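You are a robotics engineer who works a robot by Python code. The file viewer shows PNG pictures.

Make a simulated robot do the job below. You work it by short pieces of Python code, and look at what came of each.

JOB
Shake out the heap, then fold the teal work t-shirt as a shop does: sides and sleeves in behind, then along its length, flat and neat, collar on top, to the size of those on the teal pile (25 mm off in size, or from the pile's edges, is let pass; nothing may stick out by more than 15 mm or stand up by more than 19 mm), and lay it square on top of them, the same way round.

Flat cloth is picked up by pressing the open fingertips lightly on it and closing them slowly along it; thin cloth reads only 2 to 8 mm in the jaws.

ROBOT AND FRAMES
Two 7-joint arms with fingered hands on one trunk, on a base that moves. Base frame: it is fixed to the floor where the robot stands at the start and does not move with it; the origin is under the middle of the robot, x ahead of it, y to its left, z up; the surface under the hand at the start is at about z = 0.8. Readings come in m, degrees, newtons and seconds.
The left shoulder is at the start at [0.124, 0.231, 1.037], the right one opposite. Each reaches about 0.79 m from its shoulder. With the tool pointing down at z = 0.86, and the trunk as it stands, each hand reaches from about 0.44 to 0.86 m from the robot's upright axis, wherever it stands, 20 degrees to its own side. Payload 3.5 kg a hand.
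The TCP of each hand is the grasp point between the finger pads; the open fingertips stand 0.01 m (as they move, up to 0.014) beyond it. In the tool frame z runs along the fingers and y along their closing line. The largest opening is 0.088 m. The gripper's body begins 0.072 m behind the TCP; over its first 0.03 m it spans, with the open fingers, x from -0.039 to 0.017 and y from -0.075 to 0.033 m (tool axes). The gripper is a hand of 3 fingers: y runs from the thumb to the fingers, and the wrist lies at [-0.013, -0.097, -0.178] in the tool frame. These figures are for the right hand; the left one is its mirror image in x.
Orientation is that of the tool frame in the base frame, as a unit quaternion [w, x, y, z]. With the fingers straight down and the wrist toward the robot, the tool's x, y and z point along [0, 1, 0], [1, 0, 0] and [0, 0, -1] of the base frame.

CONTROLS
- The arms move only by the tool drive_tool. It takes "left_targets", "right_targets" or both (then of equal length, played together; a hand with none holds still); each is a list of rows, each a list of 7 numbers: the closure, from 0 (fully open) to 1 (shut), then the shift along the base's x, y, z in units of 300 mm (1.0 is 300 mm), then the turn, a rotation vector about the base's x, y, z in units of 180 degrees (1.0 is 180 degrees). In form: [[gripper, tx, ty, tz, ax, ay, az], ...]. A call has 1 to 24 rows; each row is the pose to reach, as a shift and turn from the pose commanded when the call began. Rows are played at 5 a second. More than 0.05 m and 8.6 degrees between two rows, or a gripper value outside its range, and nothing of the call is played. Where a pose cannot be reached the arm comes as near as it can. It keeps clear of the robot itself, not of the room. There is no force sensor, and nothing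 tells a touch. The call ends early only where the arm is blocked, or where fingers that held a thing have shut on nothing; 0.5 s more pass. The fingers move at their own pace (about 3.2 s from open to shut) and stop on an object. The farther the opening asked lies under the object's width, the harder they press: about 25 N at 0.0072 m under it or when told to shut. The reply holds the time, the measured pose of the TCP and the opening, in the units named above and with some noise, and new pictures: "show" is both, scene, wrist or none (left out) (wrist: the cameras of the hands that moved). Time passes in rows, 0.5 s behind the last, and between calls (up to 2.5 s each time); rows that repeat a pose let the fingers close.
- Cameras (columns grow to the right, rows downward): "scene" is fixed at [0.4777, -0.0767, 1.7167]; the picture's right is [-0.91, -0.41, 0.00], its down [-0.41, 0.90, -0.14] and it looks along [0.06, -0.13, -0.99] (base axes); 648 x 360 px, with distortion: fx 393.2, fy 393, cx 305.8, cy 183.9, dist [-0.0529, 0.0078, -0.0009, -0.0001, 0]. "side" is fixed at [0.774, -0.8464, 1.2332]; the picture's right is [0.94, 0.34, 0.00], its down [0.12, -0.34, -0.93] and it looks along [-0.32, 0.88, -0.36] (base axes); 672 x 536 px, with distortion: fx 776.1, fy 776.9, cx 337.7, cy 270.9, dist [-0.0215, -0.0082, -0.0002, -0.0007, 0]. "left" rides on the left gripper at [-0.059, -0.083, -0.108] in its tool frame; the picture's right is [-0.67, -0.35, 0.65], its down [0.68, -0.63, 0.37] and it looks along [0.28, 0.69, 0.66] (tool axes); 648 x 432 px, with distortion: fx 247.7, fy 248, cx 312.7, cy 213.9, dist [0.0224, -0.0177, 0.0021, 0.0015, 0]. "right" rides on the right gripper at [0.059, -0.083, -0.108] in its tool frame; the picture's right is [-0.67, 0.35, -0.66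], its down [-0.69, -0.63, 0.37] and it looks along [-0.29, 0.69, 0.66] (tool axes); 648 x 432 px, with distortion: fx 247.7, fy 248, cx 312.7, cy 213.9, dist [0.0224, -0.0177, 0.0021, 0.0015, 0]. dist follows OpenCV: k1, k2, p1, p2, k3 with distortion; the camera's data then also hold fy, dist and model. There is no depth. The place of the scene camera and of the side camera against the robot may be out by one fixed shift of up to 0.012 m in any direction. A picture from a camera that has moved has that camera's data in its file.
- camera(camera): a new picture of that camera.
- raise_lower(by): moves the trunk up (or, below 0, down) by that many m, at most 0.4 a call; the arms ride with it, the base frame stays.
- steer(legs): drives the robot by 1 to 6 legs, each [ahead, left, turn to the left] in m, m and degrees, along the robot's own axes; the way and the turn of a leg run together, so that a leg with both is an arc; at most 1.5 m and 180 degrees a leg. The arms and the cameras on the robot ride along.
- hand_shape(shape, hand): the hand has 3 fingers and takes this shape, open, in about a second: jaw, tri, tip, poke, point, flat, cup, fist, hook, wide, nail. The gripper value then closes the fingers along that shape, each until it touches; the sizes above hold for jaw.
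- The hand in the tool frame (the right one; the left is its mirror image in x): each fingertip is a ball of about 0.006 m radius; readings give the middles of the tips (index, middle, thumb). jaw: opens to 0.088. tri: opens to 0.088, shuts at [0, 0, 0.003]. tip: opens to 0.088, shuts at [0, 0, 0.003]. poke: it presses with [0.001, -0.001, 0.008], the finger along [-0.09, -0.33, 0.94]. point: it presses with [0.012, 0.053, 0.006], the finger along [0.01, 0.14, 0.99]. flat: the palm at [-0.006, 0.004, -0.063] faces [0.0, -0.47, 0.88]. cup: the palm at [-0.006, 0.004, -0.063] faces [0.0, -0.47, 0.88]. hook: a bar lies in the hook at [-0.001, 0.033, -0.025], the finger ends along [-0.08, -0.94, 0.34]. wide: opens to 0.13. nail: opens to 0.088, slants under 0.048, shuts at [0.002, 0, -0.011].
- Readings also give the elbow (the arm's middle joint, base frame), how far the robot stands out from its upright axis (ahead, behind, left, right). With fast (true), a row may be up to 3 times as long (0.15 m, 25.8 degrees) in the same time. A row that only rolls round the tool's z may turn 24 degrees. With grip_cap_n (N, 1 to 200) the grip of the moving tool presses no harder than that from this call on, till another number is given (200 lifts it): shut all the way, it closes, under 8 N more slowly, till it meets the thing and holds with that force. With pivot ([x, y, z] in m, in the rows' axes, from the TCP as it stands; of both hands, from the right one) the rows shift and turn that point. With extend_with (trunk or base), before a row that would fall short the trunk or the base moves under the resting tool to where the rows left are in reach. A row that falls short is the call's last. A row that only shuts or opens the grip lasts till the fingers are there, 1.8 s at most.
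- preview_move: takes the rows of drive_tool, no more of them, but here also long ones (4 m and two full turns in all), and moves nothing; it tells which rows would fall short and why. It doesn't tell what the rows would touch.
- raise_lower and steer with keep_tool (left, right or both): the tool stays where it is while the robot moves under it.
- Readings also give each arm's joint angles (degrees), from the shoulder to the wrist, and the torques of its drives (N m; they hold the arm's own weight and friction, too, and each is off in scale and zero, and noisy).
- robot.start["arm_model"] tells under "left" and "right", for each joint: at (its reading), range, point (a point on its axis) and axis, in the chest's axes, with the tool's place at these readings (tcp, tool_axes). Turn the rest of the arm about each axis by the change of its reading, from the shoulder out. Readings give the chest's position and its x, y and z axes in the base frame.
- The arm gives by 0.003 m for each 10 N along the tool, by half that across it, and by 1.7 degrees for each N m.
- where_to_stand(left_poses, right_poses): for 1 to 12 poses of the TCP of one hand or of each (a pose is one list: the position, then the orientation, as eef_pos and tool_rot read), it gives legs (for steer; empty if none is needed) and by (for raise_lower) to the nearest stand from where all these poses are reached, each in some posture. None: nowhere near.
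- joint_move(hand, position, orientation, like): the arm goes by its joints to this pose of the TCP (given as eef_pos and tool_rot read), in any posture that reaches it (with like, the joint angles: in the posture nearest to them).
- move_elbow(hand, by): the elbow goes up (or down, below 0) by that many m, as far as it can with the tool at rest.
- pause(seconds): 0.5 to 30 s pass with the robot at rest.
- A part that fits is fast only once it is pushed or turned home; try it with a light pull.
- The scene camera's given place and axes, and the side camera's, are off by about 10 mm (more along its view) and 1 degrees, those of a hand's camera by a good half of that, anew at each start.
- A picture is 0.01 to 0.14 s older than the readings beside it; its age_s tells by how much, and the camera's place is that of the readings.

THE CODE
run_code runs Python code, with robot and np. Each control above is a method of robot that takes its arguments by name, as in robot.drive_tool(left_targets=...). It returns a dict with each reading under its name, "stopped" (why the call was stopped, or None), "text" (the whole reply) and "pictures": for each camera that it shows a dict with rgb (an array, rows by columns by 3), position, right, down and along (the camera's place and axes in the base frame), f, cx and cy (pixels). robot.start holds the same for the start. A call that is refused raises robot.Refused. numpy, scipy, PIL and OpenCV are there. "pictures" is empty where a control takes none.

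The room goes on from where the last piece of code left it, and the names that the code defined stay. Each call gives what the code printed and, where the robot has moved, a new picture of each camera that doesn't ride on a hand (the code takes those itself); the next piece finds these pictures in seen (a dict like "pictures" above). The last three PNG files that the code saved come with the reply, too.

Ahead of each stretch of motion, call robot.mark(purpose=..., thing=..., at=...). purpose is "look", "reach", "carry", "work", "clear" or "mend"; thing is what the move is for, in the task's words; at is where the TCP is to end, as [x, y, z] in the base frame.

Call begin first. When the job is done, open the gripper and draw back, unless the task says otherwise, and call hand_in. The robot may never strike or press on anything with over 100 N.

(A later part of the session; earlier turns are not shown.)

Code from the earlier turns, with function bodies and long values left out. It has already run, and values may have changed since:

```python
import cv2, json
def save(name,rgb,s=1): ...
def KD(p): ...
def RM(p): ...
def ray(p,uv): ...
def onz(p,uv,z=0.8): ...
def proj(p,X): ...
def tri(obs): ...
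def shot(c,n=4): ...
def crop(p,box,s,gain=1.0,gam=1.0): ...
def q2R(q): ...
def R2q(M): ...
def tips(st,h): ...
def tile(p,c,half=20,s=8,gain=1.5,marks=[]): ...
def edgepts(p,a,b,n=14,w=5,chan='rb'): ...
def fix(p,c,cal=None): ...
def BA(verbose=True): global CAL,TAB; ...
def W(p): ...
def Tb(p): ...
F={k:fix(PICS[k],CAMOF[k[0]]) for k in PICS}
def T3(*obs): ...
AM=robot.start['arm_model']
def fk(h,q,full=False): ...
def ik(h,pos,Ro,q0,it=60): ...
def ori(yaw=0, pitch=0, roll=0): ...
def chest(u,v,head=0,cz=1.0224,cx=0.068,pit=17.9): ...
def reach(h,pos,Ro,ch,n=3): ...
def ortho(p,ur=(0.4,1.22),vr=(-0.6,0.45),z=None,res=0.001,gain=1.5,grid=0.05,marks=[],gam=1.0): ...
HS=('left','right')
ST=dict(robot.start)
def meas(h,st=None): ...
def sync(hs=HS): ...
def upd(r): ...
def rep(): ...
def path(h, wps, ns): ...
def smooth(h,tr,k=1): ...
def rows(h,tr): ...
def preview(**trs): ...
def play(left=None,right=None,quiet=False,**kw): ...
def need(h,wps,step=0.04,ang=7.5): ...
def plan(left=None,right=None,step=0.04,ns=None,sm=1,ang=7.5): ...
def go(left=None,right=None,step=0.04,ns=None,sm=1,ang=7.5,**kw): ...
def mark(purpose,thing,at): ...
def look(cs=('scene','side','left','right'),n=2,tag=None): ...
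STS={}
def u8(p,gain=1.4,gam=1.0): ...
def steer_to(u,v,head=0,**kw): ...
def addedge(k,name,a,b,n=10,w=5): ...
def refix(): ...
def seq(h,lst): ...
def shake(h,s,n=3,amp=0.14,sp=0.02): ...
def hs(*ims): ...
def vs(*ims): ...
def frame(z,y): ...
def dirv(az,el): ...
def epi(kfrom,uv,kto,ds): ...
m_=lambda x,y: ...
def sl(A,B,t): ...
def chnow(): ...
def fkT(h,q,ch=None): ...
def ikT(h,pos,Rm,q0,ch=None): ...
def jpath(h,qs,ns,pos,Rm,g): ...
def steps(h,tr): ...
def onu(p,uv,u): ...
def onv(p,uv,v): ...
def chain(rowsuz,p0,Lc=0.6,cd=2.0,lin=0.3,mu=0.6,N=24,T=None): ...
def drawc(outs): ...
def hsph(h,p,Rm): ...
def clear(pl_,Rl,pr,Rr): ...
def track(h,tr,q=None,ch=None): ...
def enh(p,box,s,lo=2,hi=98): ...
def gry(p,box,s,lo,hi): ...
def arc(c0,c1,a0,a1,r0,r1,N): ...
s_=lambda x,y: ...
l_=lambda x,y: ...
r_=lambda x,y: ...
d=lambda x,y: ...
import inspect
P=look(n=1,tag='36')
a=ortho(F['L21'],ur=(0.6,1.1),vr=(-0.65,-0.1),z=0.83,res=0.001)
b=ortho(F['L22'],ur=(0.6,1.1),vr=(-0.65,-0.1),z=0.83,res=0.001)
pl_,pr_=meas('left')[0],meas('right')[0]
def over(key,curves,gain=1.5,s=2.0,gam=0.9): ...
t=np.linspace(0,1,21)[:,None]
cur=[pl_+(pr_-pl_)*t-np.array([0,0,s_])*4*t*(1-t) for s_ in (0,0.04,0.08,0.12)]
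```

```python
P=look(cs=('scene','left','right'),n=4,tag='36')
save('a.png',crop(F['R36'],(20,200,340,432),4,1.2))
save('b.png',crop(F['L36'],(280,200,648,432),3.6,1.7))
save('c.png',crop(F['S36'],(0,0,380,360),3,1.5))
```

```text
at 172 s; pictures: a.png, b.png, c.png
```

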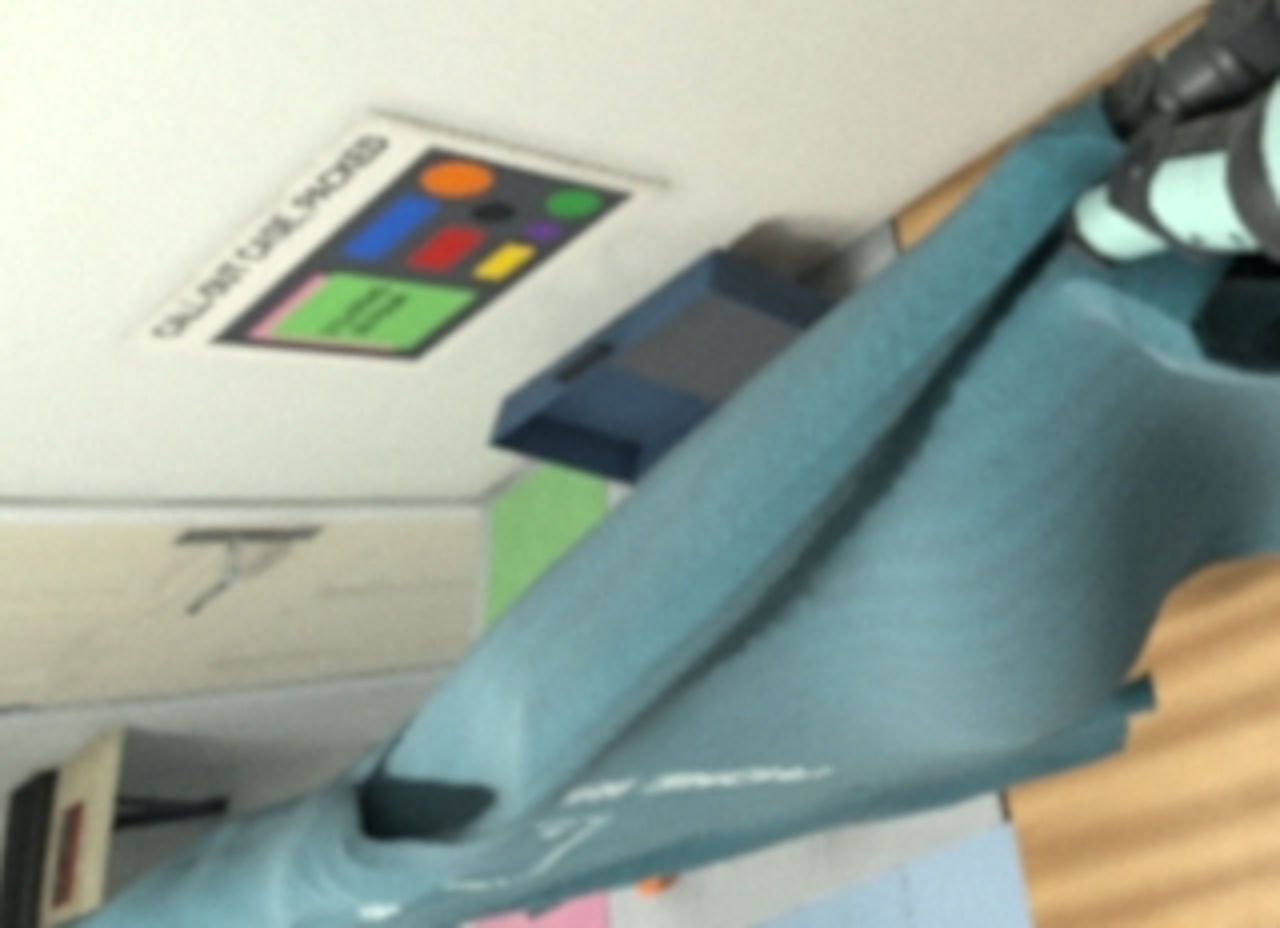

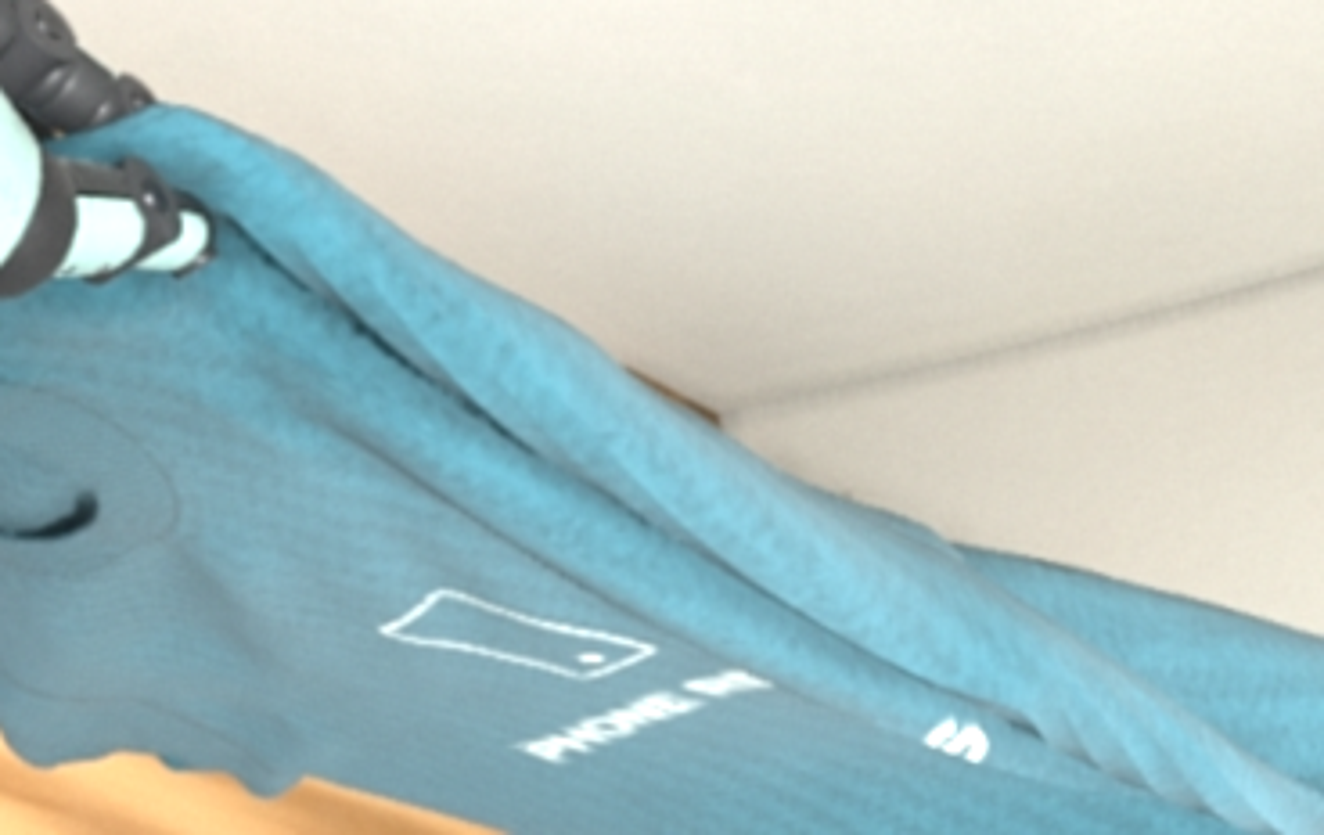

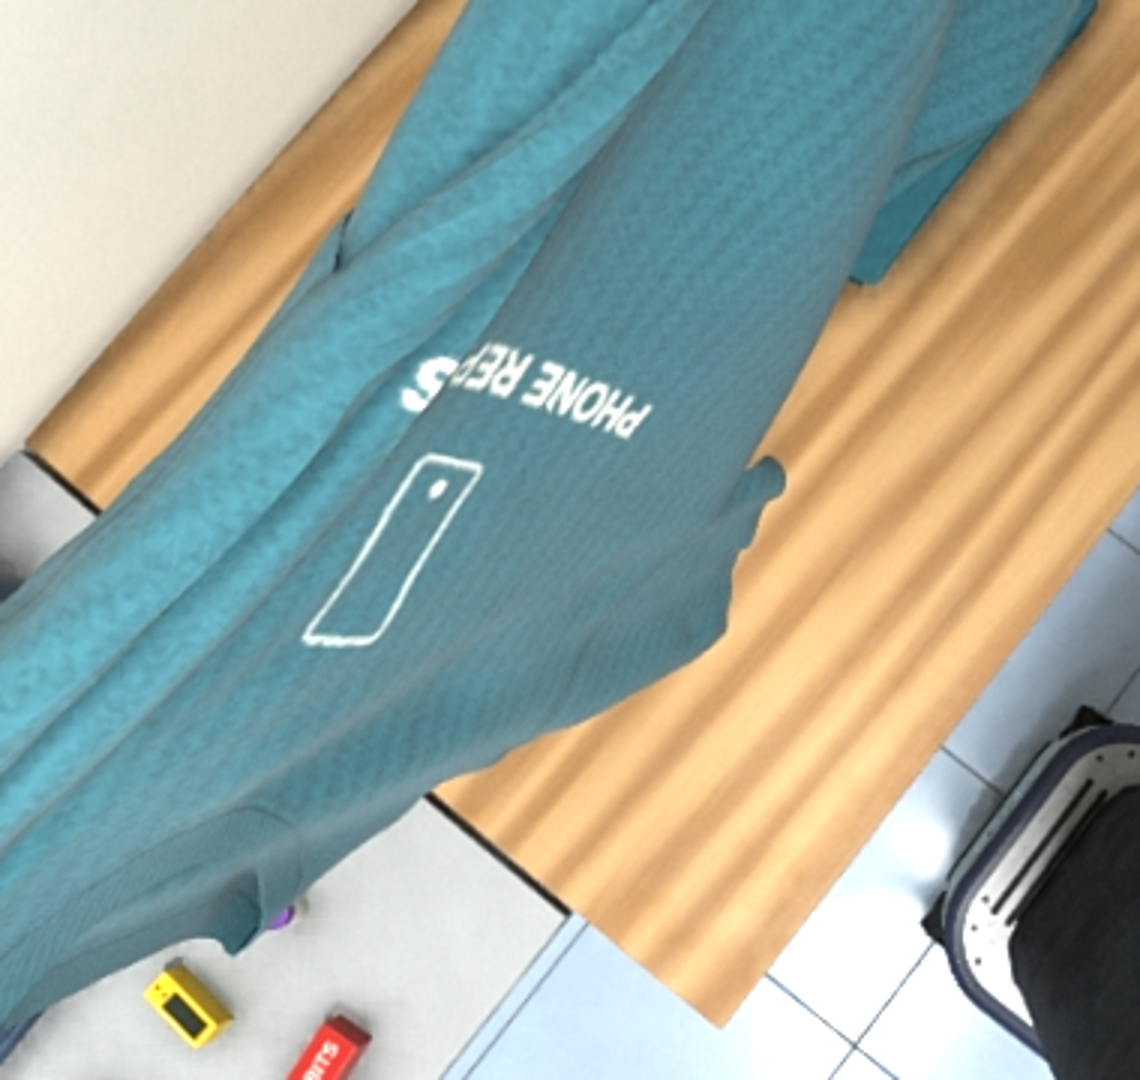

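```python
def cc(x,y,o,s): return (o[0]+(x+.5)/s-.5,o[1]+(y+.5)/s-.5)
Lc=lambda x,y:('L36',cc(x,y,(280,200),3.6)); Sc=lambda x,y:('S36',cc(x,y,(0,0),3)); Rc=lambda x,y:('R36',cc(x,y,(20,200),4))
print('P',T3(Lc(535,752),Sc(634,420)))
print('S',T3(Lc(958,740),Sc(425,385)))
print('S3',T3(Lc(958,740),Sc(425,385),Rc(378,912)))
print('E2',T3(Lc(738,685),Sc(488,367)))
print('dot',T3(Lc(592,657),Sc(437,487)))
print('phone top a',T3(Lc(382,630),Sc(378,638)),'b',T3(Lc(442,592),Sc(305,637)))
print('armpit',T3(Rc(385,775),Sc(340,265)))
print('collar front',T3(Lc(177,500),Sc(295,825)))
```

```text
P (array([0.6393, 0.0169, 1.248 ]), [[0.1, -0.1], [0.1, 0.1]])
S (array([0.6379, 0.0533, 1.4022]), [[-0.1, 0.6], [-0.5, -0.4]])
S3 (array([0.6381, 0.0537, 1.4029]), [[0.5, 0.1], [-1.4, -0.4], [0.7, 0.5]])
E2 (array([0.6547, 0.038 , 1.3426]), [[0.2, -0.9], [0.7, 0.6]])
dot (array([0.6503, 0.08  , 1.327 ]), [[-0.1, 0.6], [-0.5, -0.4]])
phone top a (array([0.6429, 0.1363, 1.3027]), [[-0.3, 1.1], [-0.8, -0.7]]) b (array([0.6488, 0.1439, 1.3346]), [[-0.2, 0.5], [-0.4, -0.4]])
armpit (array([0.6752, 0.042 , 1.4096]), [[0.1, 0.0], [-0.1, -0.1]])
collar front (array([0.6417, 0.208 , 1.2953]), [[-5.6, 16.8], [-12.5, -8.9]])
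at 172 s; pictures: none, as the robot has not moved
```

```python
def front(p,u,vr=(-0.42,0.42),zr=(0.9,1.56),res=0.001,gain=1.6):
    zs=np.arange(zr[1],zr[0],-res);vs_=np.arange(vr[1],vr[0],-res)
    ZZ,VV=np.meshgrid(zs,vs_,indexing='ij')
    uv=proj(p,W(np.c_[np.full(ZZ.size,u),VV.ravel(),ZZ.ravel()])).astype(np.float32)
    a=cv2.remap(np.asarray(p['rgb'],np.float32),uv[:,0].reshape(ZZ.shape),uv[:,1].reshape(ZZ.shape),cv2.INTER_CUBIC)
    a=np.ascontiguousarray(np.clip(a*gain,0,255).astype(np.uint8))
    for z in np.arange(np.ceil(zr[0]/.05),zr[1]/.05)*.05:
        y=int(round((zr[1]-z)/res));cv2.putText(a,'%.2f'%z,(2,y+4),0,0.4,(255,255,0),1)
        for v in np.arange(np.ceil(vr[0]/.05),vr[1]/.05)*.05:
            cv2.drawMarker(a,(int(round((vr[1]-v)/res)),y),(255,255,255),cv2.MARKER_CROSS,5,1);cv2.putText(a,'%.2f'%v,(int((vr[1]-v)/res)-16,12),0,0.4,(255,255,0),1)
    return a
save('a.png',hs(front(F['S36'],0.65),front(F['L36'],0.65)))
save('b.png',hs(front(F['D36'],0.655,gain=2.2),front(F['R36'],0.65,gain=1.2)))
save('c.png',hs(crop(F['L36'],(200,260,380,432),4,1.9),crop(F['R36'],(270,220,470,400),4,1.3)))
```

```text
at 172 s; pictures: a.png, b.png, c.png
```

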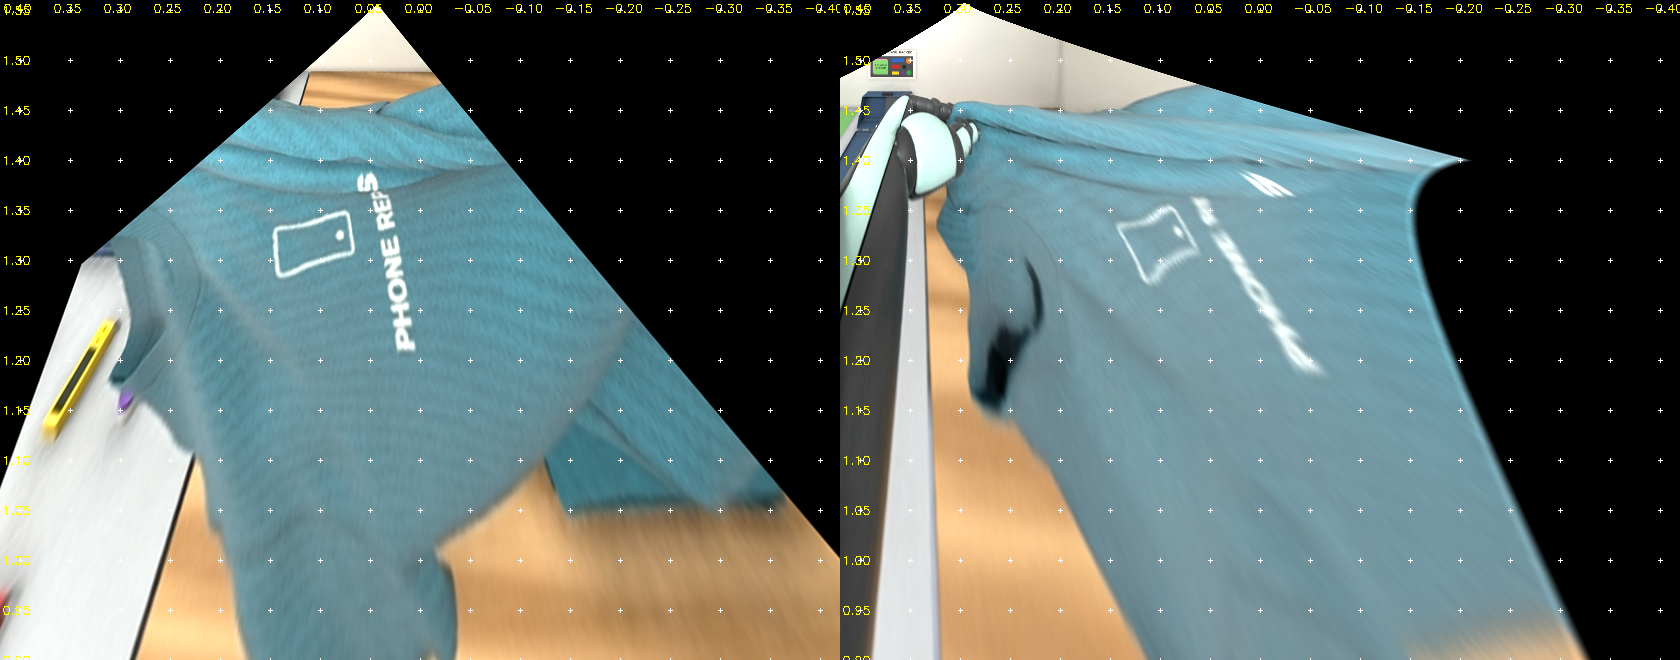

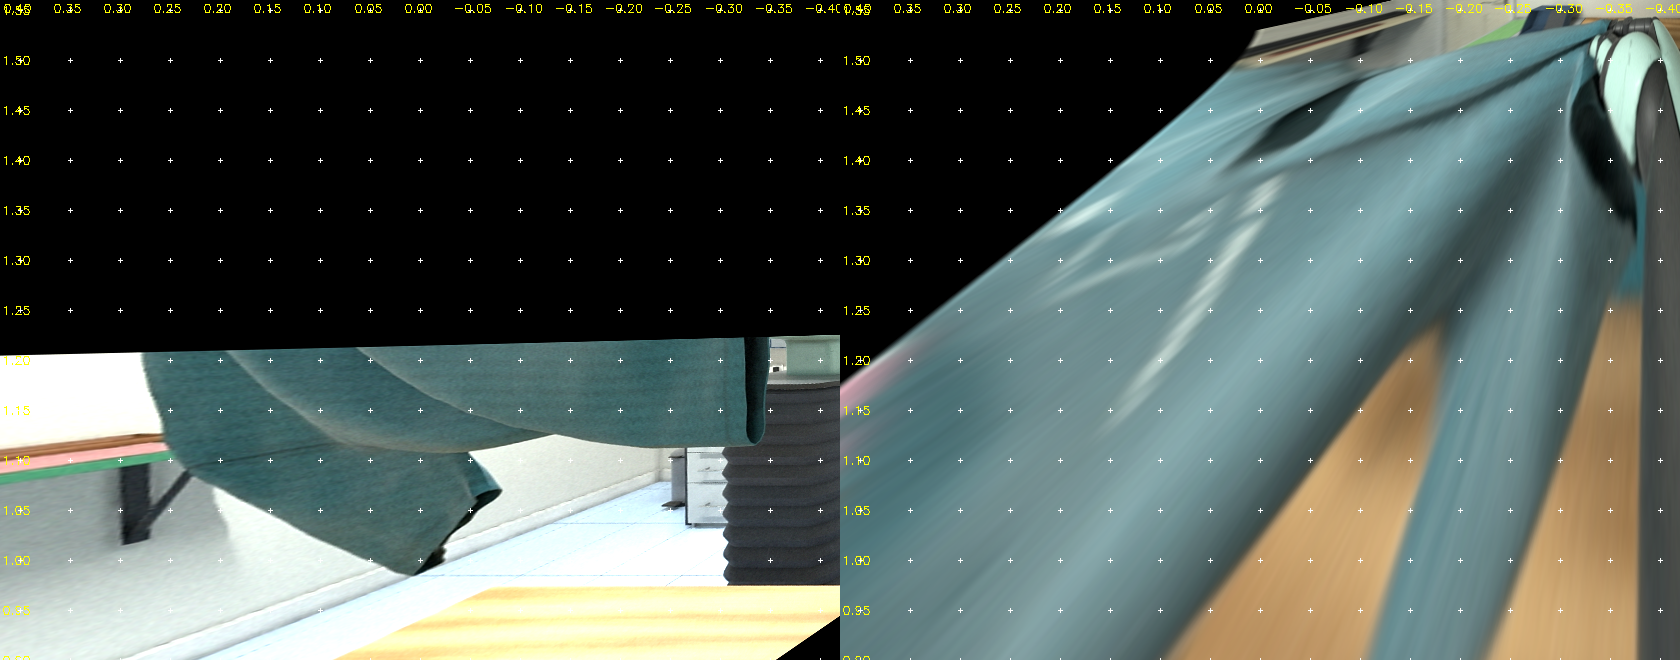

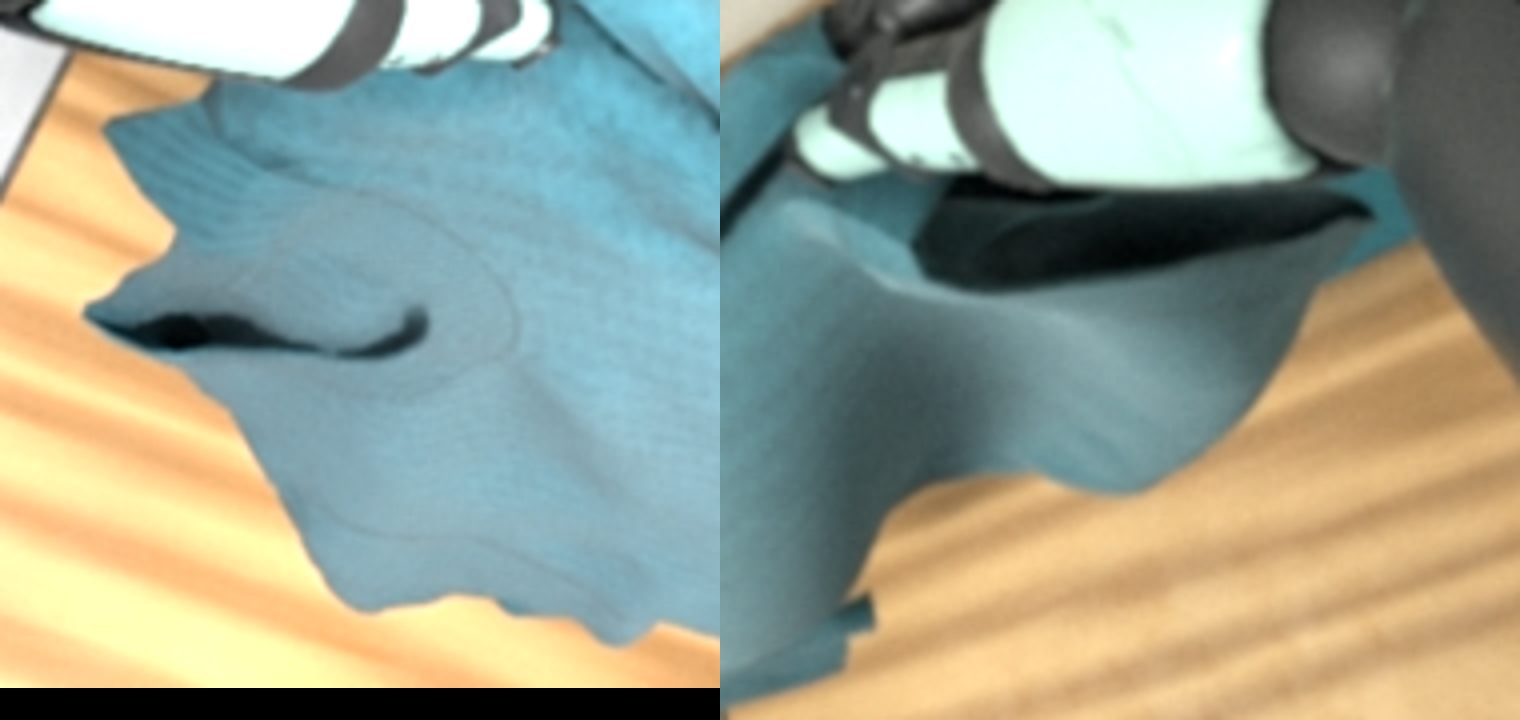

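```python
def chs(u,v,s,head=0):
    pit=0.3+17.6*s
    return chest(u,v,head,cz=1.357-0.32*s-0.3*(1-np.cos(np.radians(pit))),cx=-0.027+0.3*np.sin(np.radians(pit-0.3)),pit=pit)
for h in HS: print(h,np.round(AM[h]['range'],0).tolist() if 'range' in AM[h] else AM[h].keys())
qL=ST['left_joint angles'];qR=ST['right_joint angles']
for bu in (0.085,0.14,0.19):
  for s in (0,0.5,1):
    out=[]
    for az in (72,55,40):
        OL=frame(dirv(-az,-15),dirv(84-az,-15));OR=frame(dirv(az,-13),dirv(az-84,-25))
        ch=chs(bu,-0.02,s)
        best=[]
        for uu in np.arange(0.95,0.69,-0.01):
            e1=ikT('left',[uu,0.29,1.235],OL,qL,ch)[1];e2=ikT('right',[uu,-0.338,1.315],OR,qR,ch)[1]
            if max(e1,e2)<2e-3: break
        out.append(round(uu,2))
    print(bu,s,out)
```

```text
left [[-66.0, 170.0], [-23.0, 147.0], [-147.0, 147.0], [2.0, 144.0], [-164.0, 164.0], [-164.0, 164.0], [-172.0, 172.0]]
right [[-66.0, 170.0], [-23.0, 147.0], [-147.0, 147.0], [2.0, 144.0], [-164.0, 164.0], [-164.0, 164.0], [-172.0, 172.0]]
0.085 0 [np.float64(0.8), np.float64(0.85), np.float64(0.88)]
0.085 0.5 [np.float64(0.82), np.float64(0.87), np.float64(0.9)]
0.085 1 [np.float64(0.77), np.float64(0.83), np.float64(0.86)]
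0.14 0 [np.float64(0.86), np.float64(0.9), np.float64(0.93)]
0.14 0.5 [np.float64(0.88), np.float64(0.93), np.float64(0.95)]
0.14 1 [np.float64(0.83), np.float64(0.88), np.float64(0.91)]
0.19 0 [np.float64(0.91), np.float64(0.95), np.float64(0.95)]
0.19 0.5 [np.float64(0.93), np.float64(0.95), np.float64(0.95)]
0.19 1 [np.float64(0.88), np.float64(0.93), np.float64(0.95)]
at 172 s; pictures: none, as the robot has not moved
```

```python
mark('carry','teal work t-shirt',(0.89,0.29,1.25))
r=steer_to(0.13,-0.035,0);print(r['stopped'])
r=robot.raise_lower(by=-0.14);upd(r);sync();rep()
P=look(cs=('scene','side'),n=1,tag='37')
save('a.png',hs(u8(P['scene']),u8(P['side'],1.8)),1.2)
```

```text
None
t 176.2 stopped None base [ 0.1292 -0.0367] 0.0 chest [ 0.124  -0.0373  1.2142] 4.4 [-0.29, 0.165]
left [0.7036 0.1876 1.2842] err mm [0. 0. 0.] deg 0.0 open 0.0 q [67.7, 76.2, -32.4, 99.5, 105.8, -64.7, 120.8] elb [0.35 0.45 1.25]
right [ 0.7016 -0.4295  1.3624] err mm [0. 0. 0.] deg 0.0 open 0.0 q [76.4, 78.9, -24.8, 64.1, 133.8, -96.0, 108.4] elb [ 0.34 -0.52  1.28]
at 177 s; pictures: scene, side, a.png
```

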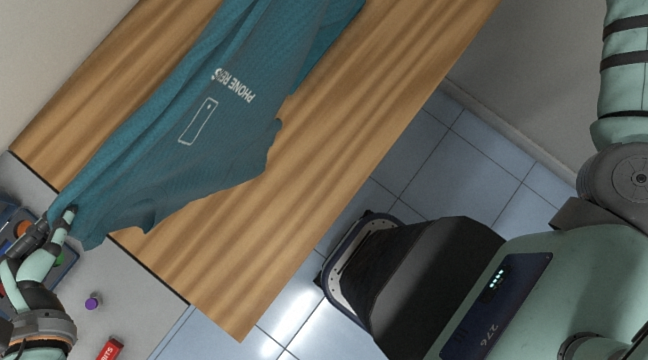

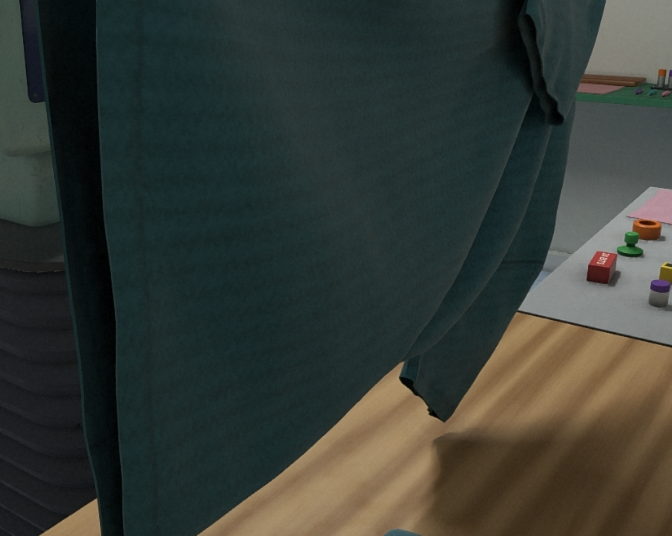

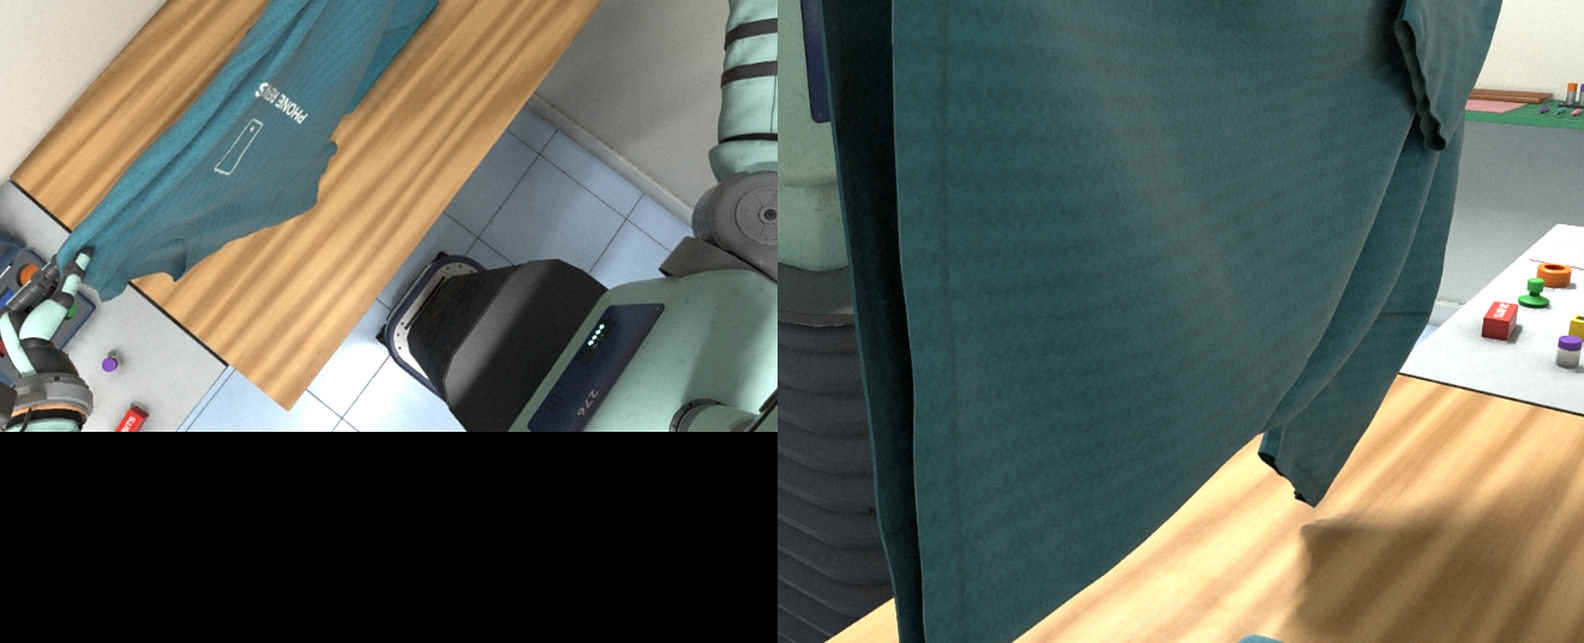

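```python
print('tip',onu(F['D37'],[(445,420),(401,378),(563,125)],0.70))
OL1=frame(dirv(-56,-17),dirv(28,-17));OR1=frame(dirv(56,-15),dirv(-28,-27))
OL2=frame(dirv(-70,-22),dirv(18,-5));OR2=frame(dirv(70,-20),dirv(-16,-25))
OL3=frame(dirv(-70,-30),dirv(20,8));OR3=frame(dirv(72,-25),dirv(-16,-25));OR4=frame(dirv(72,-27),dirv(-12,-45))
pl=plan(left=[((0.905,0.29,1.272),OL1,1),((0.895,0.29,1.228),OL1,1),((0.66,0.29,1.01),OL2,1)],
        right=[((0.905,-0.339,1.35),OR1,1),((0.895,-0.339,1.304),OR1,1),((0.66,-0.339,1.085),OR2,1)],ns=[7,2,11])
r=preview(**pl)
for h in HS: print(h,track(h,pl[h]))
qs={h:track(h,pl[h])[0] for h in HS}
for h,p,O in (('left',(0.445,0.29,0.815),OL3),('right',(0.41,-0.339,0.868),OR3),('right',(0.505,-0.339,0.825),OR4)):
    q,e,pts=ikT(h,p,O,qs[h]);print(h,q.round(),round(e,4),pts.round(2)[[0,3,5]] if pts is not None else None)
```

```text
tip [[ 0.7    -0.0962  0.8673]
 [ 0.7    -0.1773  0.9462]
 [ 0.7     0.1561  1.0883]]
right hand would fall short: row 7, 8 (row 7: the arm is stretched; short by 0.018 m and 2.0 degrees; another posture of the arm reaches the last pose; with extend_with the robot looks for a place from which the rows are in reach)
left fingertips at the last pose, as now bent (base frame): [[0.716, 0.118, 1.012], [0.709, 0.123, 0.997], [0.705, 0.119, 1.008]]
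right fingertips at the last pose, as now bent (base frame): [[0.569, -0.487, 1.086], [0.558, -0.485, 1.073], [0.562, -0.485, 1.083]]
left (array([ 13.7119,  65.8495, -14.5475,  97.9111, 106.7745, -26.2412,  49.2262]), np.float64(0.0004903713069580285), np.float64(13.17749503147369))
right (array([ 29.6812,  85.6369, -30.3858, 107.7907,  96.686 , -28.04  ,  98.1524]), np.float64(0.009968205088028946), np.float64(23.93529573494913))
left [-25.  32.   6. 101. 124. -42. -13.] 0.0 [[ 0.04  0.17  0.  ]
 [-0.07  0.4  -0.24]
 [ 0.2   0.45 -0.32]]
right [-35.  71. -13. 123.  40.  -1.  98.] 0.0 [[ 0.04 -0.17  0.  ]
 [-0.06 -0.52 -0.09]
 [ 0.17 -0.42 -0.24]]
right [ -2.  72. -35. 111.  53. -19. 119.] 0.0 [[ 0.04 -0.17  0.  ]
 [ 0.05 -0.52 -0.11]
 [ 0.28 -0.4  -0.24]]
at 178 s; pictures: scene, side
```

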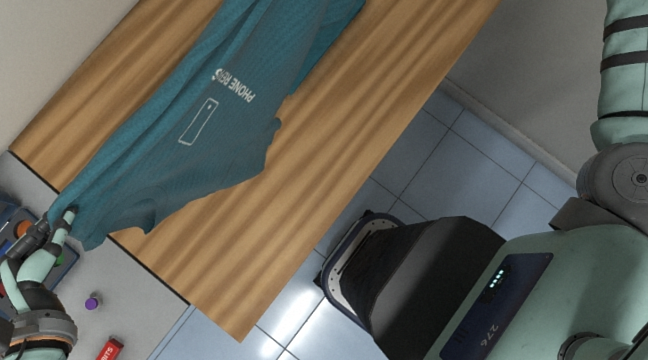

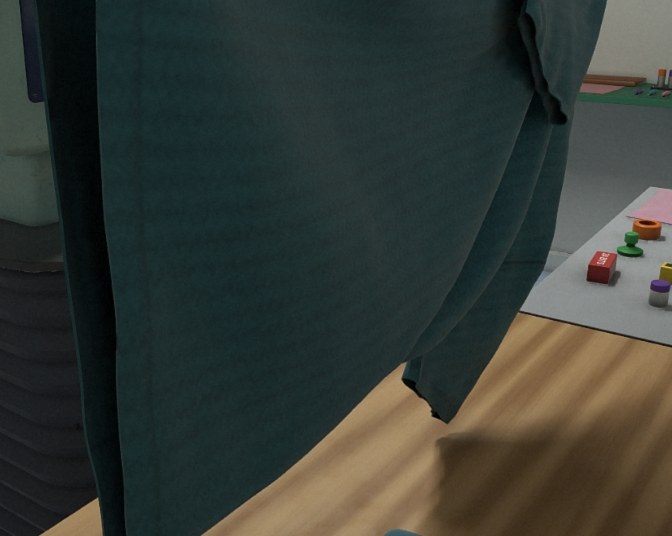

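```python
OR1=frame(dirv(50,-15),dirv(-34,-25))
pl=plan(left=[((0.908,0.29,1.272),OL1,1),((0.897,0.29,1.226),OL1,1),((0.66,0.29,1.01),OL2,1)],
        right=[((0.888,-0.339,1.345),OR1,1),((0.885,-0.339,1.30),OR1,1),((0.66,-0.339,1.085),OR2,1)],ns=[8,3,11])
r=preview(**pl)
print(max(np.linalg.norm(a[0]-b[0]) for a,b in zip(pl['left'],pl['right'])))
if 'every row' in r['text']:
    mark('work','teal work t-shirt',(0.66,0.29,1.01))
    play(**pl)
    P=look(n=1,tag='38')
    save('a.png',hs(u8(P['scene']),u8(P['side'],1.8)),1.2)
    save('b.png',hs(u8(P['left']),u8(P['right'],1.1)),1.2)
    save('c.png',ortho(P['scene'],ur=(0.38,1.1),vr=(-0.5,0.45)))
```

```text
every row is in reach
left fingertips at the last pose, as now bent (base frame): [[0.716, 0.118, 1.012], [0.709, 0.123, 0.997], [0.705, 0.119, 1.008]]
right fingertips at the last pose, as now bent (base frame): [[0.569, -0.487, 1.086], [0.558, -0.485, 1.073], [0.562, -0.485, 1.083]]
0.6334976102734897
t 183.8 stopped None base [ 0.1306 -0.0372] 0.2 chest [ 0.123  -0.0368  1.2147] 4.3 [-0.29, 0.165]
left [0.6607 0.2906 1.0083] err mm [ 0.7  0.6 -1.7] deg 0.2 open 0.0 q [13.1, 65.4, -13.7, 98.0, 106.8, -26.8, 48.8] elb [0.23 0.47 1.09]
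right [ 0.661  -0.3396  1.0834] err mm [ 1.  -0.6 -1.6] deg 0.3 open 0.0 q [27.6, 84.7, -27.4, 108.2, 95.1, -29.6, 99.6] elb [ 0.25 -0.57  1.19]
at 185 s; pictures: scene, side, a.png, b.png, c.png
```

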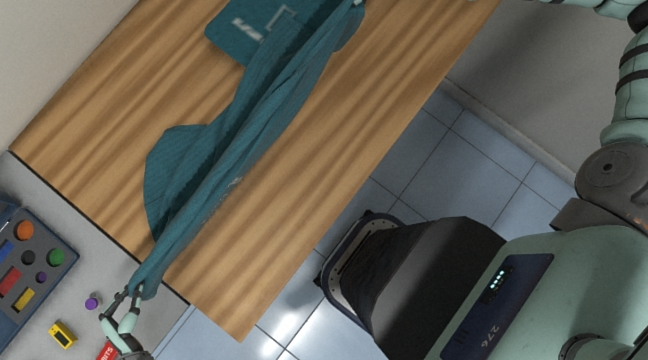

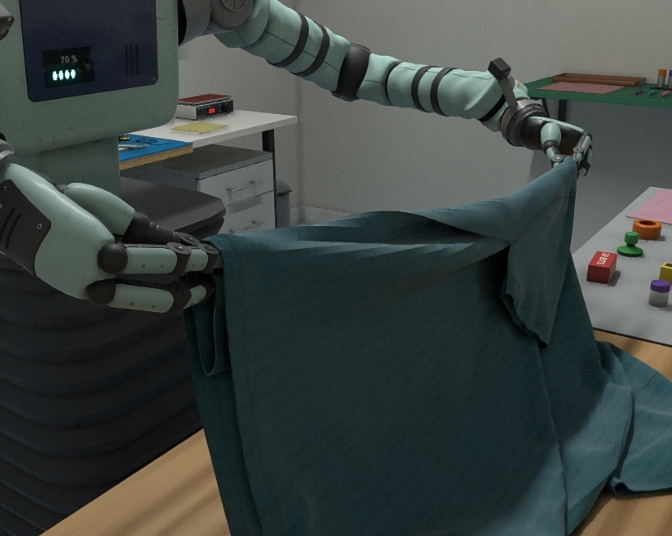

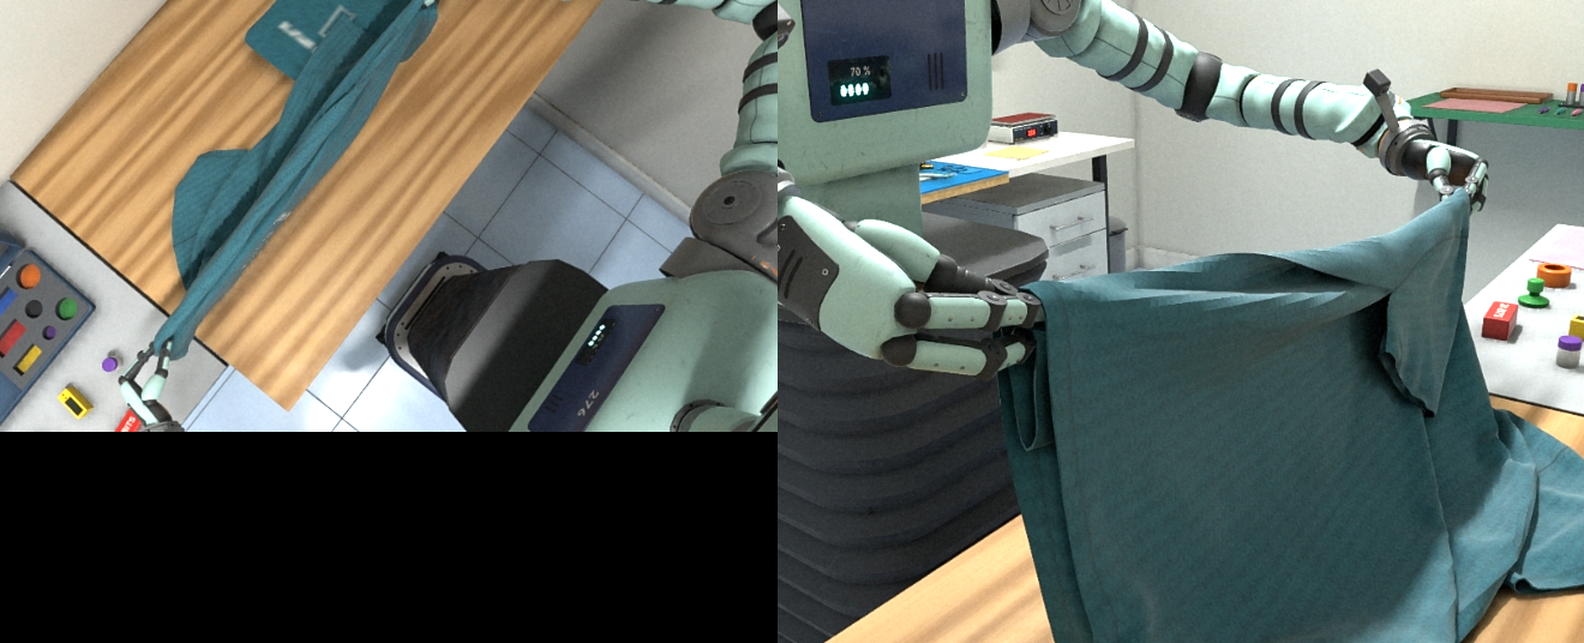

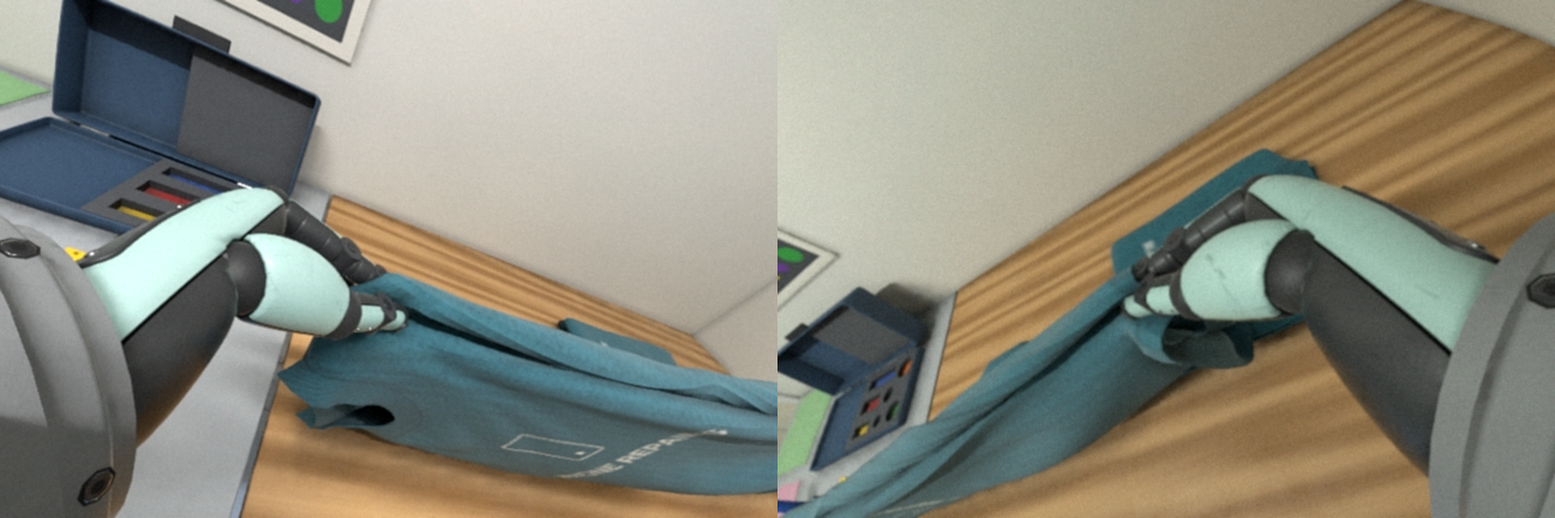

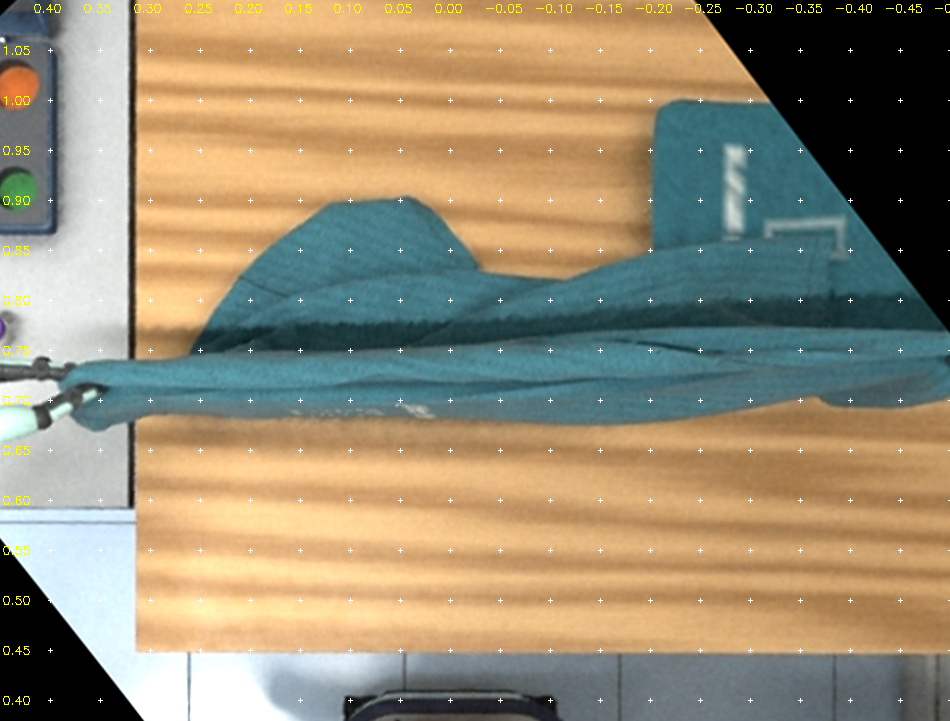

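```python
P=look(n=4,tag='38')
save('a.png',crop(F['D38'],(120,200,330,536),3.2,3.0,0.8))
save('b.png',crop(F['R38'],(260,200,470,340),6,1.8,0.8))
save('c.png',crop(F['D38'],(400,130,672,536),2.6,2.4,0.8))
```

```text
at 185 s; pictures: a.png, b.png, c.png
```

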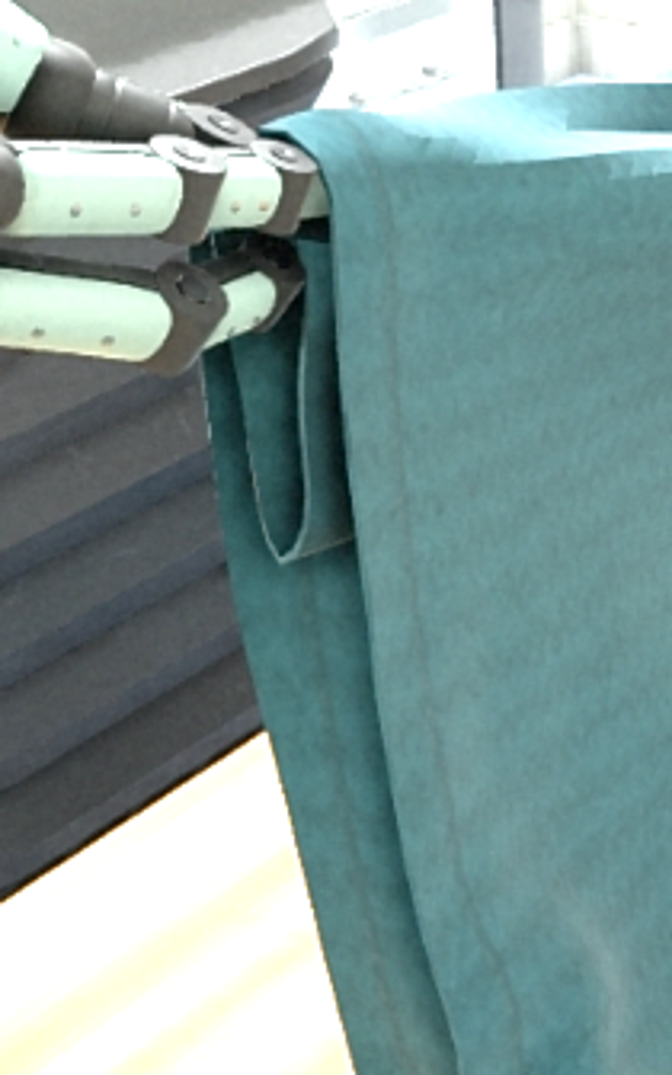

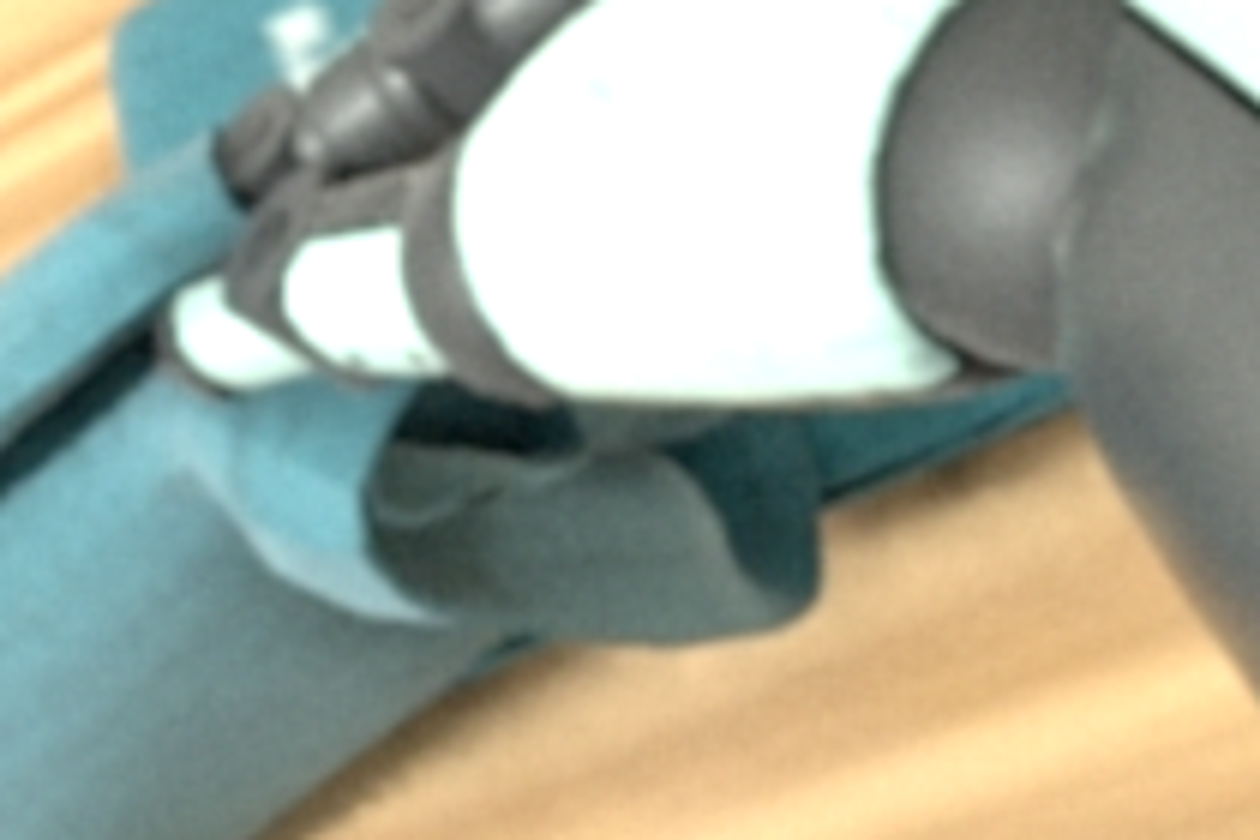

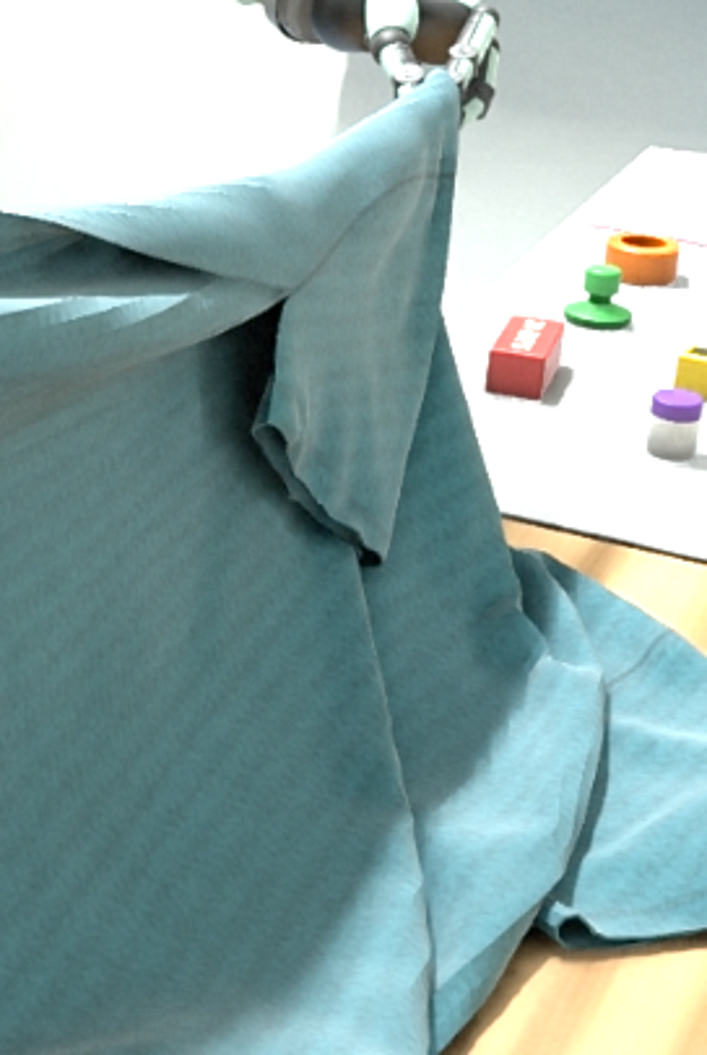

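```python
OR3=frame(dirv(74,-12),dirv(-14,-24))
pl=plan(left=[((0.50,0.29,0.862),sl(OL2,OL3,0.7),1),((0.445,0.29,0.819),OL3,1)],
        right=[((0.495,-0.338,0.915),OR3,1),((0.43,-0.337,0.842),OR3,1)],ns=[8,4])
r=preview(**pl)
print(max(np.linalg.norm(a[0]-b[0]) for a,b in zip(pl['left'],pl['right'])))
for h in HS: print(h,track(h,pl[h]))
if 'every row' in r['text']:
    mark('work','teal work t-shirt',(0.445,0.29,0.819))
    play(**pl)
    P=look(n=2,tag='39')
    save('a.png',u8(P['side'],2.0),1.6)
    save('b.png',hs(u8(P['left']),u8(P['right'],1.4)),1.3)
    save('c.png',ortho(P['scene'],ur=(0.33,1.05),vr=(-0.5,0.40),res=0.0007,gain=1.8))
```

```text
every row is in reach
left fingertips at the last pose, as now bent (base frame): [[0.506, 0.169, 0.821], [0.502, 0.176, 0.806], [0.496, 0.171, 0.815]]
right fingertips at the last pose, as now bent (base frame): [[0.346, -0.43, 0.843], [0.336, -0.428, 0.83], [0.339, -0.428, 0.841]]
0.6330120210153991
left (array([-25.6183,  32.3841,   6.6862, 101.5244, 123.2746, -42.1951, -12.3192]), np.float64(0.0004518172527590483), np.float64(6.397476466323804))
right (array([-28.8943,  41.845 ,  -0.333 , 107.2407, 124.4034, -36.4495,  22.6744]), np.float64(0.00040328931111375627), np.float64(10.91578737722348))
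t 188.7 stopped None base [ 0.1306 -0.0372] 0.1 chest [ 0.1205 -0.037   1.2147] 4.2 [-0.29, 0.165]
left [0.4444 0.2903 0.8176] err mm [-0.6  0.3 -1.4] deg 0.3 open 0.0 q [-25.7, 31.7, 7.3, 101.1, 123.5, -43.0, -12.5] elb [0.03 0.36 0.98]
right [ 0.4315 -0.3383  0.8405] err mm [ 1.5 -1.3 -1.5] deg 0.2 open 0.0 q [-28.7, 41.5, 0.0, 107.0, 124.2, -37.0, 22.7] elb [ 0.03 -0.47  1.02]
at 189 s; pictures: scene, side, a.png, b.png, c.png
```

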